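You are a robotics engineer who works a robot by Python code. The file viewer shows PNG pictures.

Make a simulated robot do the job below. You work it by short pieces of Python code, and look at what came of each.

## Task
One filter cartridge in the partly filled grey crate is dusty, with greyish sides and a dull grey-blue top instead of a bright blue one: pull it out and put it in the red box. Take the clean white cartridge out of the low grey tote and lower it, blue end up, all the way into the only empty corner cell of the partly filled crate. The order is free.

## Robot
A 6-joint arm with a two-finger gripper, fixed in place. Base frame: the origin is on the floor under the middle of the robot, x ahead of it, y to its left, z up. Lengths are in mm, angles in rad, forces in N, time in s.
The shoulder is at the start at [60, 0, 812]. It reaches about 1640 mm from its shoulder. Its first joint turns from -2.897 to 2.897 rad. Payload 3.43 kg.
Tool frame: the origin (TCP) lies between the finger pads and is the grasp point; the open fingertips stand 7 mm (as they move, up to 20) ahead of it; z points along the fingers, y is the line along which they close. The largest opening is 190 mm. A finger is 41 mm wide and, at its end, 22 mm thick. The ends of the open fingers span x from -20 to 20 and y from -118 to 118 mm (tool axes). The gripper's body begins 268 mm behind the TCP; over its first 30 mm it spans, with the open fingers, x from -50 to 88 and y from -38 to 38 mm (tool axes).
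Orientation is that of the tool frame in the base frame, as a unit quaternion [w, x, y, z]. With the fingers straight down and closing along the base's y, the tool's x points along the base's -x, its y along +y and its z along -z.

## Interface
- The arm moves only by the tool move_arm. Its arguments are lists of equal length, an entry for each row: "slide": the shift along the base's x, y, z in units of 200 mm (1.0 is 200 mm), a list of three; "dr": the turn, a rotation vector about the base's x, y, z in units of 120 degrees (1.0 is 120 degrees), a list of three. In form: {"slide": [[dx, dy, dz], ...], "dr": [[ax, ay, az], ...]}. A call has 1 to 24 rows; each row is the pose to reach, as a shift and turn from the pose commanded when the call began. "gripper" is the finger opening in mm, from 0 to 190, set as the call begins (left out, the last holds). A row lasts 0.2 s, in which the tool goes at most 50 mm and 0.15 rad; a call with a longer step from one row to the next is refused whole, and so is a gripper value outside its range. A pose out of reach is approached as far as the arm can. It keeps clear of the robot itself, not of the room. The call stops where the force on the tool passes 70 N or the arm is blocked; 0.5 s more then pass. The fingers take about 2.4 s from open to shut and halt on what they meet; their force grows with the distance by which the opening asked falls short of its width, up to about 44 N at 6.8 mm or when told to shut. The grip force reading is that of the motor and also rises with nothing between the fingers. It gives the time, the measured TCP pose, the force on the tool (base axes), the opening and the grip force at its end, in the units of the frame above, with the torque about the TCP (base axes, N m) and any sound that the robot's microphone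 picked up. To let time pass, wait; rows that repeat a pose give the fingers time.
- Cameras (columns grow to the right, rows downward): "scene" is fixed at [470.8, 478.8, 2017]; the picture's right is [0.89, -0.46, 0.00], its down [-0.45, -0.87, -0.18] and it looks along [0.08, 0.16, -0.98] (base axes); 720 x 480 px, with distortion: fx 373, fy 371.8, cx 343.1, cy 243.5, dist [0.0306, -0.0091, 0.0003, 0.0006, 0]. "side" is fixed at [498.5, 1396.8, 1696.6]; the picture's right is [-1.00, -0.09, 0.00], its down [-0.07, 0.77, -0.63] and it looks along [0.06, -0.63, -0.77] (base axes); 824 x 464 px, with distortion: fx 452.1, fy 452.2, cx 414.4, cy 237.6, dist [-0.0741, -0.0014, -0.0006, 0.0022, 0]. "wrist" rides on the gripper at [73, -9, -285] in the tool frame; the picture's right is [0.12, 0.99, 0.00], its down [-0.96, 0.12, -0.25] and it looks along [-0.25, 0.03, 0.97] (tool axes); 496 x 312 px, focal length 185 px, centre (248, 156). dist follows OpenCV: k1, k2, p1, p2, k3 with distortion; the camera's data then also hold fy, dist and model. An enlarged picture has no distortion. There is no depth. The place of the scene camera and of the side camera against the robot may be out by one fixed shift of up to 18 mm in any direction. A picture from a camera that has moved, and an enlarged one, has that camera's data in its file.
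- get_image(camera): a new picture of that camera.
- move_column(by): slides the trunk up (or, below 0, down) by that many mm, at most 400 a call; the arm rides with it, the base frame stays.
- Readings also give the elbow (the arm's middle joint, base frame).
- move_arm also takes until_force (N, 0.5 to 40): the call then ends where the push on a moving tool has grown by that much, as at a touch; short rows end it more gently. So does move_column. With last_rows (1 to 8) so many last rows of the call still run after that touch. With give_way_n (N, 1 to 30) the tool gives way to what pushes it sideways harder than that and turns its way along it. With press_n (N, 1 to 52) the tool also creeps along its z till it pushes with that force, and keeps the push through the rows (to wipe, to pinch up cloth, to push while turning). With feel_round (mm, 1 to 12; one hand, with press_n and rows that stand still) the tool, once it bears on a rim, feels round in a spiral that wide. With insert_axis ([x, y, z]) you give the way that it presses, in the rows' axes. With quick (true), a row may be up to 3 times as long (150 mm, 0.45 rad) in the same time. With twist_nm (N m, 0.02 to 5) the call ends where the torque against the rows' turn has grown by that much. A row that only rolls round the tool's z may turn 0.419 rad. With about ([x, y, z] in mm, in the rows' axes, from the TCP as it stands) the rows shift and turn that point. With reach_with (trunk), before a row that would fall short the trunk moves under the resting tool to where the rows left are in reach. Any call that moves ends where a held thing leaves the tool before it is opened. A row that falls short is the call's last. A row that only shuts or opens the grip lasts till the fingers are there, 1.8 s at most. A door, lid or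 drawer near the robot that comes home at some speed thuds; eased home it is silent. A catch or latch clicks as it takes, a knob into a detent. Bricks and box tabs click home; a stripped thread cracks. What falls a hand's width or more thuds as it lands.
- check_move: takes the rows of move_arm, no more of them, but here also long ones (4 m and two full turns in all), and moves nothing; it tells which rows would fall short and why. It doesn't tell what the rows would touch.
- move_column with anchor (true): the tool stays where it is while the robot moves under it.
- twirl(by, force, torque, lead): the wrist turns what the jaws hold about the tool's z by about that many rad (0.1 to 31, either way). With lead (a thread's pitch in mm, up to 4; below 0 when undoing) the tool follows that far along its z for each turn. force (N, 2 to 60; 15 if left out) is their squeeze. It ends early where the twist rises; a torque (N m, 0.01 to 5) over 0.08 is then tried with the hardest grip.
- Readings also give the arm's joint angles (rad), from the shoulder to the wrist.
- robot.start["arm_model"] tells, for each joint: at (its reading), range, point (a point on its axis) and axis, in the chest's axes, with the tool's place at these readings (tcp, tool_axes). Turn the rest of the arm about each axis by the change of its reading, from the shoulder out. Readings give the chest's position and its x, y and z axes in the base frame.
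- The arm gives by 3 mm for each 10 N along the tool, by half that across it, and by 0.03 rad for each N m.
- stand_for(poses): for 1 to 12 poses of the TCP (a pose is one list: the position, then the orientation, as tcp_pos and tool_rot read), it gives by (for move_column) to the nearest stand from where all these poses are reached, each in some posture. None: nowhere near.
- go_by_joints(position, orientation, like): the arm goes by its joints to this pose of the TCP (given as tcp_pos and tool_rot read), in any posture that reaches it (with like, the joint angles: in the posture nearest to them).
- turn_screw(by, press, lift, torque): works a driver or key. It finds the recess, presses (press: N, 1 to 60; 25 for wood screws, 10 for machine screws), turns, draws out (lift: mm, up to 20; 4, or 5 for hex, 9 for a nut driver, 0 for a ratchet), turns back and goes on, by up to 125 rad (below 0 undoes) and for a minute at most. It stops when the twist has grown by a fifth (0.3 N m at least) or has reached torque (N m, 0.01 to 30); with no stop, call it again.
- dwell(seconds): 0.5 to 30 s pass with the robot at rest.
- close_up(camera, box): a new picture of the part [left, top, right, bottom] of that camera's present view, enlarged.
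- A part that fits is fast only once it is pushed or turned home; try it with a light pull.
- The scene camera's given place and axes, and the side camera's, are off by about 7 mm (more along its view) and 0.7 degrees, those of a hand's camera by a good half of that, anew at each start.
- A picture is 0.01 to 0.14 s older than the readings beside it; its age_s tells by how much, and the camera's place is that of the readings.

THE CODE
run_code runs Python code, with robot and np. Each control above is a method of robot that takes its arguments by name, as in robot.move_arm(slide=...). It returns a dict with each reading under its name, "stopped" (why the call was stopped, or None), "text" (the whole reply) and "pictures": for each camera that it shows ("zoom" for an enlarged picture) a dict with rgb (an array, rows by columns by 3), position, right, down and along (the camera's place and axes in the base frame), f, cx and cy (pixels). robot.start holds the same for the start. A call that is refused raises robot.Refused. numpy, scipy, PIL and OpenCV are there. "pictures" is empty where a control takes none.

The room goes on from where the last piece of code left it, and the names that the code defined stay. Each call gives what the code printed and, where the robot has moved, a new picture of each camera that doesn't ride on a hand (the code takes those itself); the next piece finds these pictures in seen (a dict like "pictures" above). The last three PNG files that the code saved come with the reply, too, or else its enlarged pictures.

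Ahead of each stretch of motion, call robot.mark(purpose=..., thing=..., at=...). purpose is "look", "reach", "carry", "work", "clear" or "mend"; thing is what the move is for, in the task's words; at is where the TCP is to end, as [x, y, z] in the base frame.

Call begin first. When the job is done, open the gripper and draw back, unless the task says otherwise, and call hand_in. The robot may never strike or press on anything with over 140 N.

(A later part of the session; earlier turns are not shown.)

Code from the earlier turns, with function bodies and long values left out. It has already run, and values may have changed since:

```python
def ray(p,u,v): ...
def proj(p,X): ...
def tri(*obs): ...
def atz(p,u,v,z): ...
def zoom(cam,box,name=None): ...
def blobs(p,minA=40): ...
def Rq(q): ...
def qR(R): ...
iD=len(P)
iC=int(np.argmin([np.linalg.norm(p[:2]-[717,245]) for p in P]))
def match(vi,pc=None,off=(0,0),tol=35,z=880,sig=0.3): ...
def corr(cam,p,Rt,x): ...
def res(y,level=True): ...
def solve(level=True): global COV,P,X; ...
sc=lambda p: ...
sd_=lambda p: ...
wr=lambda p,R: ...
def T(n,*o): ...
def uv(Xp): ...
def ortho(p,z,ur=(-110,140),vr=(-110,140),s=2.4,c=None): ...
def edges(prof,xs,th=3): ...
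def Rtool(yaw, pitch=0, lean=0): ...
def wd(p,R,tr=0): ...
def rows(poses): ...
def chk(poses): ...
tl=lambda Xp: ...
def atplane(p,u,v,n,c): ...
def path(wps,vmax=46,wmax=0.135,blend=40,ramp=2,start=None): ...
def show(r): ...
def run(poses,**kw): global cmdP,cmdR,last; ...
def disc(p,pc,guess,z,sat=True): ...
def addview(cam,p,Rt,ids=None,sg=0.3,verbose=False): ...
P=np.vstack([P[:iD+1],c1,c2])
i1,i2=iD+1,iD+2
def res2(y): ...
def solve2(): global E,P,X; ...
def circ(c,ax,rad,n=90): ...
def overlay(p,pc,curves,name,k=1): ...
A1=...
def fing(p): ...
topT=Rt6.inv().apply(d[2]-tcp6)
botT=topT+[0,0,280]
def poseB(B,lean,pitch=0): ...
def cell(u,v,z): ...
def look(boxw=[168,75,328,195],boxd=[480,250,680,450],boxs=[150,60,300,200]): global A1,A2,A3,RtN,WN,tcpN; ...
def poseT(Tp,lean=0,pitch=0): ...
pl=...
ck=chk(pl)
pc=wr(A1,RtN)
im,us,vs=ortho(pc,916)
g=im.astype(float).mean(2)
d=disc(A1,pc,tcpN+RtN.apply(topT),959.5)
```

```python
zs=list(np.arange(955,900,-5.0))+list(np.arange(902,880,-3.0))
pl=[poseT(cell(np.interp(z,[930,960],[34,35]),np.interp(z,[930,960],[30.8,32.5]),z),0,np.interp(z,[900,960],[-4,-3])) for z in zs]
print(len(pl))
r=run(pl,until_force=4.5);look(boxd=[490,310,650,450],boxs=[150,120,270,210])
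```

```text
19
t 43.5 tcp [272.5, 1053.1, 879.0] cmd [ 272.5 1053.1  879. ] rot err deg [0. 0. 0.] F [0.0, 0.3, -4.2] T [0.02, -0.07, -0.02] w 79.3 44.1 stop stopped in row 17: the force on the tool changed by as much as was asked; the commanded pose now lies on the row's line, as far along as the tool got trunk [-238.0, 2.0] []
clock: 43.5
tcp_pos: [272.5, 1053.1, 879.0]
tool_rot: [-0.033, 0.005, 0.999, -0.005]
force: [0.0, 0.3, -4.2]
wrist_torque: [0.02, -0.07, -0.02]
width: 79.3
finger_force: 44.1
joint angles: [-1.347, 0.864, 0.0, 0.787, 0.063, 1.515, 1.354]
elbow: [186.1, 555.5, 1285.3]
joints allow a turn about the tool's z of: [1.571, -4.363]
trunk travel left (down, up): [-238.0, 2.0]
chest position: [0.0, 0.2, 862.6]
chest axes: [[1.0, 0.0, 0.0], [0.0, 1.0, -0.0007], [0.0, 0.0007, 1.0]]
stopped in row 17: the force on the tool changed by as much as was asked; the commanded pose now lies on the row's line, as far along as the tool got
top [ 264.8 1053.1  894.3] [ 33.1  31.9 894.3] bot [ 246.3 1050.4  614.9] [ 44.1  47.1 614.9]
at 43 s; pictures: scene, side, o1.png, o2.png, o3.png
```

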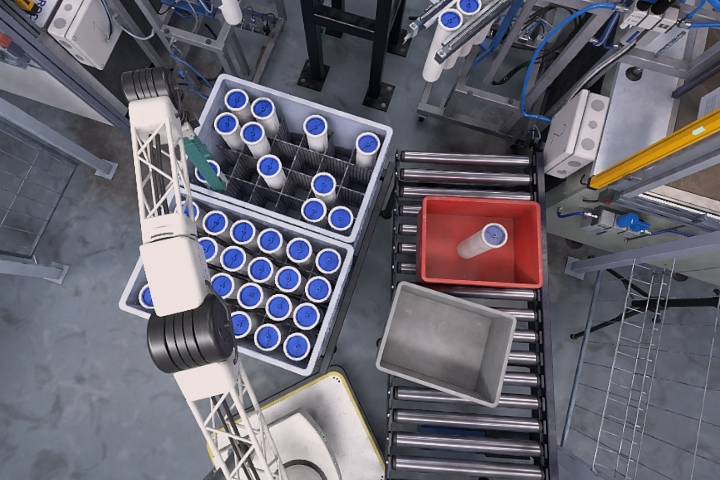

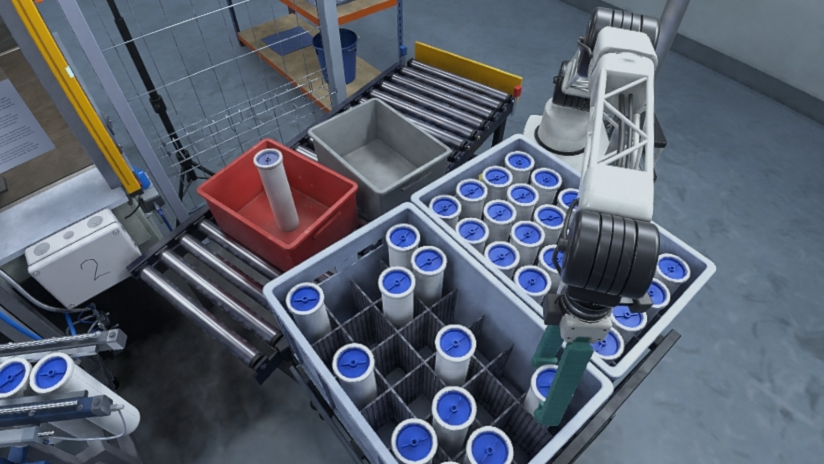

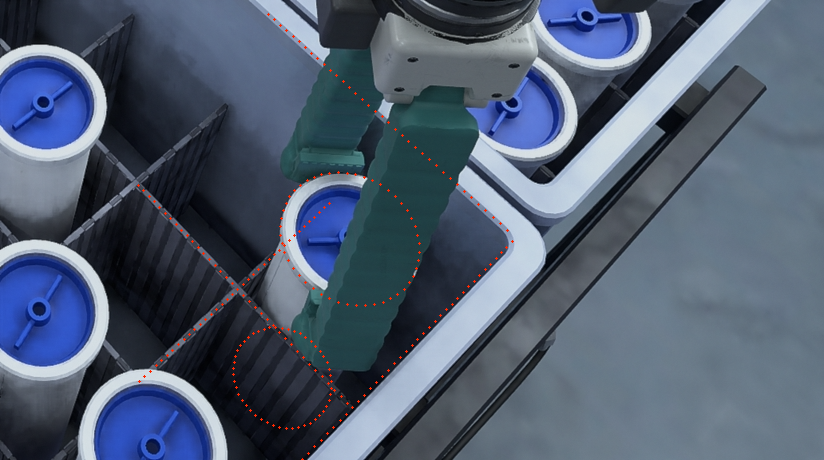

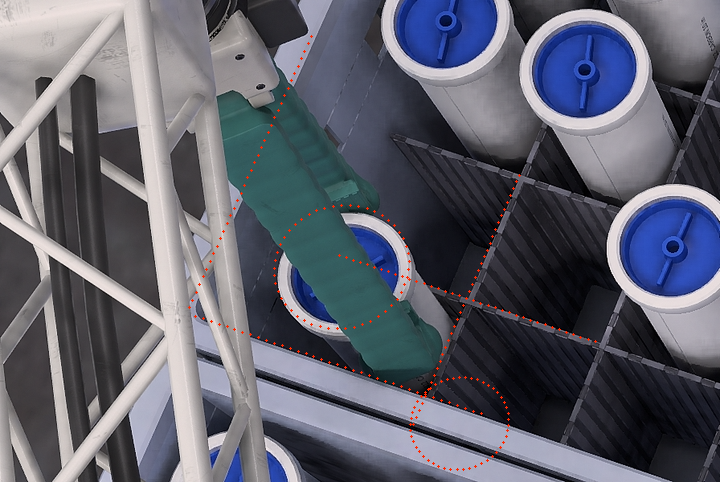

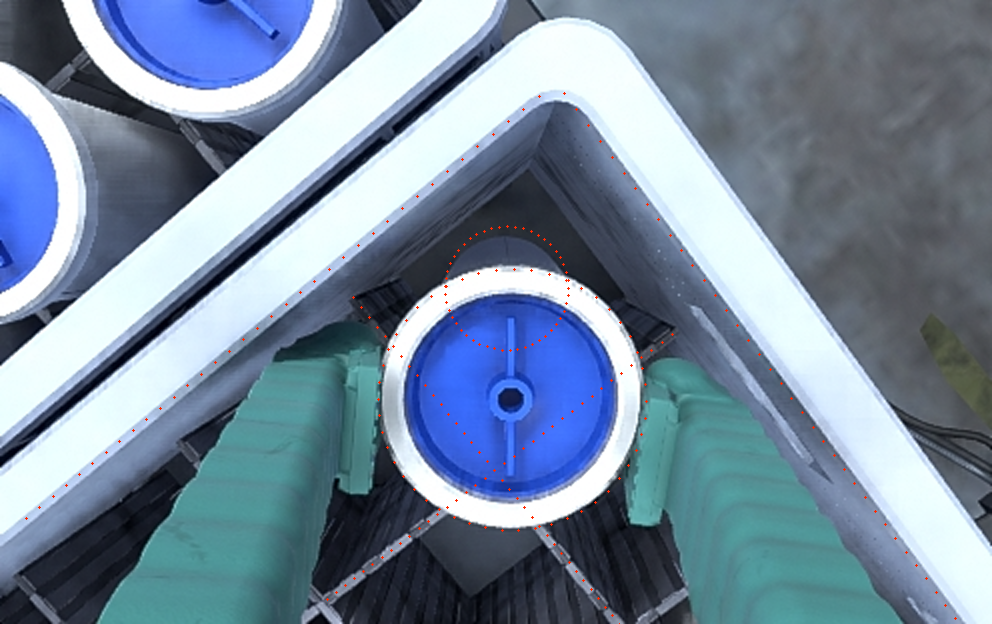

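```python
cmdR=Rtool(-0.6,-4);cmdP=poseT(cell(34,30.8,894.3),0,-4)[0]
r=run([(cmdP+[0,0,-1.2],cmdR)])
end=np.array([300,1010,1050.])
robot.mark(purpose='clear',thing='clean white cartridge',at=end.tolist())
r=run([(cmdP.copy(),cmdR)],gripper=86)
if r['width']>83 and np.linalg.norm(r['force'])<8:
    p0=cmdP.copy()
    pl=path([(p0+[8,0,80],cmdR),(end,Rtool(-0.6,-4,6))],vmax=28,blend=15,ramp=2)
    ck=chk(pl);print(ck['text'])
    if ck['text'].startswith('every'): r=run(pl);print(r['text'])
RtN=Rq(last['tool_rot']);tcpN=np.array(last['tcp_pos'])
A1=zoom('wrist',[148,55,348,215],'o3');A2=zoom('side',[490,310,650,450],'o1');A3=zoom('scene',[150,70,330,220],'o2')
```

```text
t 44.0 tcp [273.8, 1053.0, 878.3] cmd [ 272.6 1054.7  877.8] rot err deg [-0.2  0.   0.1] F [-0.3, -1.1, 2.1] T [-0.17, -0.04, -0.04] w 79.3 44.2 stop None trunk [-238.0, 2.0] []
t 45.2 tcp [272.3, 1053.3, 880.4] cmd [ 272.6 1054.7  877.8] rot err deg [-0.1 -0.2 -0.1] F [-0.4, -0.1, -0.4] T [0.02, -0.01, 0.0] w 85.6 0.1 stop None trunk [-238.0, 2.0] []
every row is in reach
t 48.1 tcp [299.9, 1009.6, 1048.8] cmd [ 300. 1010. 1050.] rot err deg [-0.1  0.3  0.1] F [0.6, 0.4, -0.4] T [-0.05, 0.0, 0.0] w 85.6 0.1 stop None trunk [-238.0, 2.0] []
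clock: 48.1
tcp_pos: [299.9, 1009.6, 1048.8]
tool_rot: [-0.037, 0.003, 0.998, 0.052]
force: [0.6, 0.4, -0.4]
wrist_torque: [-0.05, 0.0, 0.0]
width: 85.6
finger_force: 0.1
joint angles: [-1.299, 0.707, 0.0, 0.777, 0.098, 1.576, 1.309]
elbow: [194.0, 478.0, 1369.8]
joints allow a turn about the tool's z of: [1.571, -4.189]
trunk travel left (down, up): [-238.0, 2.0]
chest position: [0.0, 0.2, 862.6]
chest axes: [[1.0, 0.0001, 0.0], [-0.0001, 1.0, -0.0007], [0.0, 0.0007, 1.0]]
at 48 s; pictures: scene, side, o3.png, o1.png, o2.png
```

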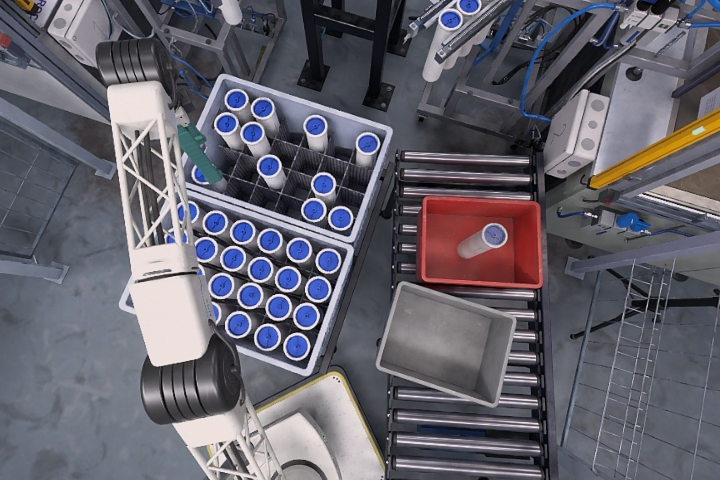

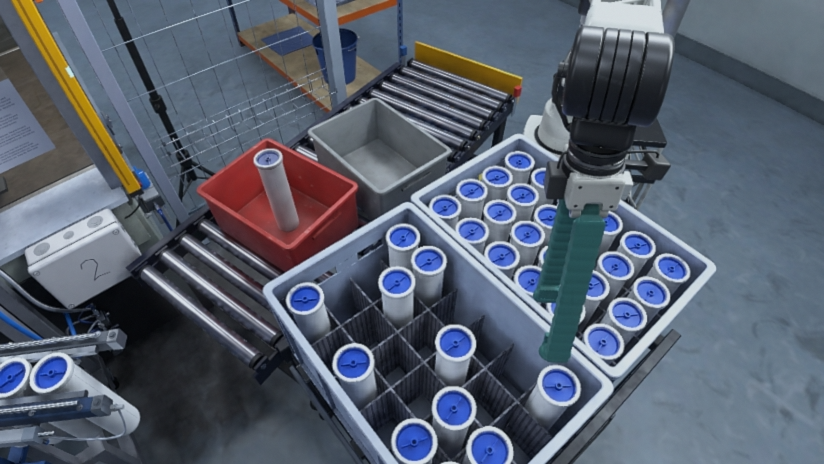

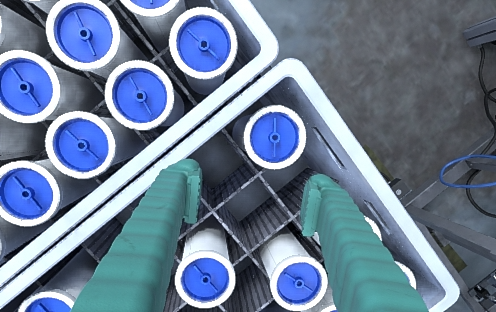

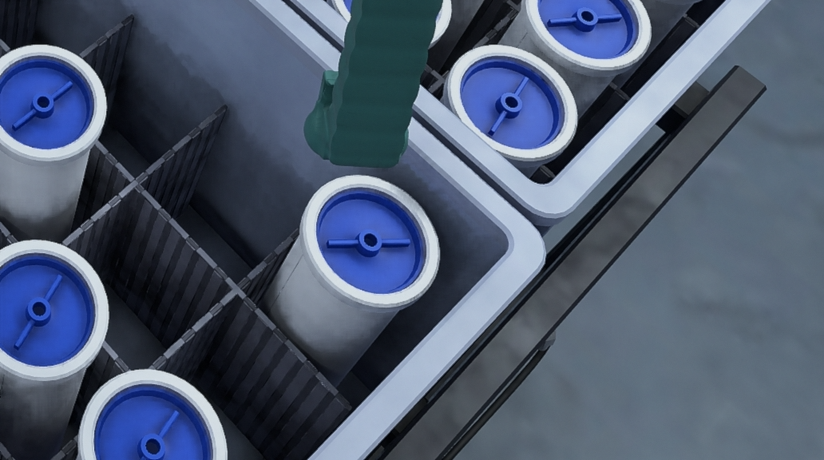

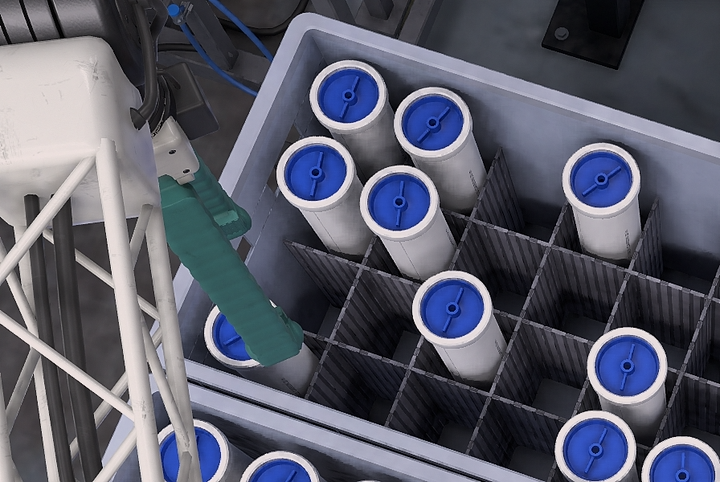

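```python
g=cell(45,45,890.5)
da=disc(A1,wr(A1,RtN),g,890.5);db=disc(A2,sd_(A2),g,890.5)
Xc,e=tri((wr(A1,RtN),*da[0]),(sd_(A2),*db[0]));print('clean top',uv(Xc),e,'others z',P[6][2])
mv=[]
for i in range(iD):
    if i==iC: continue
    for p,pc in((seen['scene'],sc(seen['scene'])),(seen['side'],sd_(seen['side']))):
        d=disc(p,pc,P[i],P[i][2])
        if d: mv.append(np.linalg.norm(d[2]-P[i]));break
print(len(mv),'max shift',max(mv))
if abs(Xc[2]-P[6][2])<4:
    end=np.array([350,880,1110.])
    robot.mark(purpose='clear',thing='partly filled crate',at=end.tolist())
    r=run(path([(end,Rtool(-0.6))],vmax=36),gripper=190)
    zoom('side',[185,85,465,275],'o1');zoom('scene',[110,60,410,385],'o2')
```

```text
clean top [ 40.8  40.9 893. ] [1.0298117260621231, 1.029811726062095] others z 890.4525908796511
32 max shift 0.8938524933678644
t 50.0 tcp [349.0, 878.3, 1110.3] cmd [ 350.  880. 1110.] rot err deg [ 0.2 -0.2  0. ] F [0.1, -0.9, 0.1] T [0.0, -0.02, -0.01] w 190.0 0.0 stop None trunk [-238.0, 2.0] []
at 50 s; pictures: scene, side, o1.png, o2.png
```

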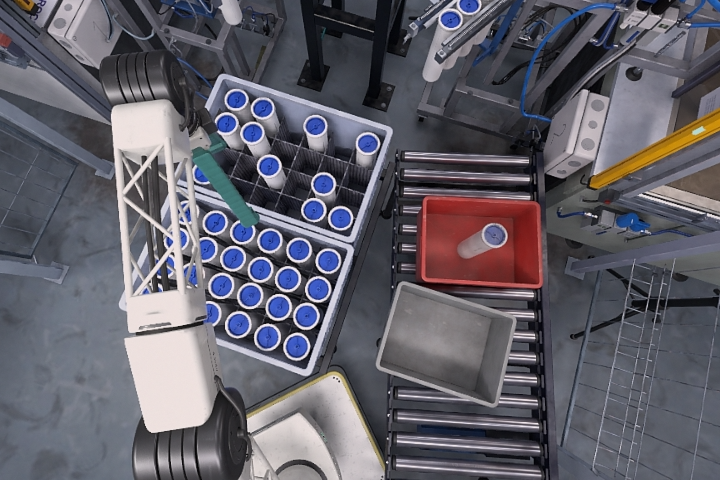

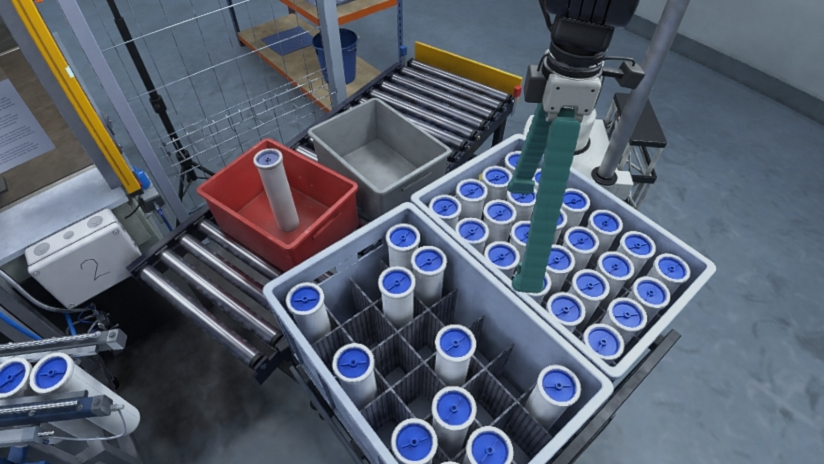

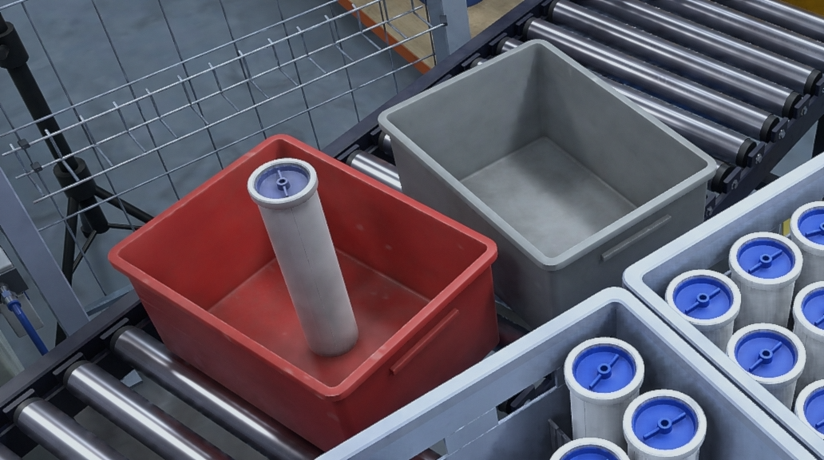

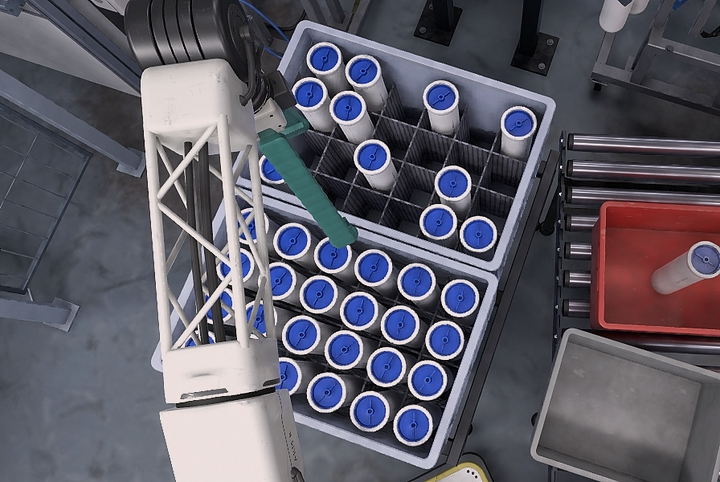

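```python
for n,g in (('new',cell(41,41,891)),('nb6',P[6]),('nb9',P[9]),('nb4',P[4]),('nb2',P[2])):
    da=disc(A1,wr(A1,RtN),g,891);db=disc(A2,sd_(A2),g,891)
    if da and db: print(n,tri((wr(A1,RtN),*da[0]),(sd_(A2),*db[0]))[0])
```

```text
new [ 253.  1052.3  893. ]
nb9 [155.1 956.2 893.5]
at 50 s; pictures: none, as the robot has not moved
```

Request:
hand_in()

```text
Handed in.
```

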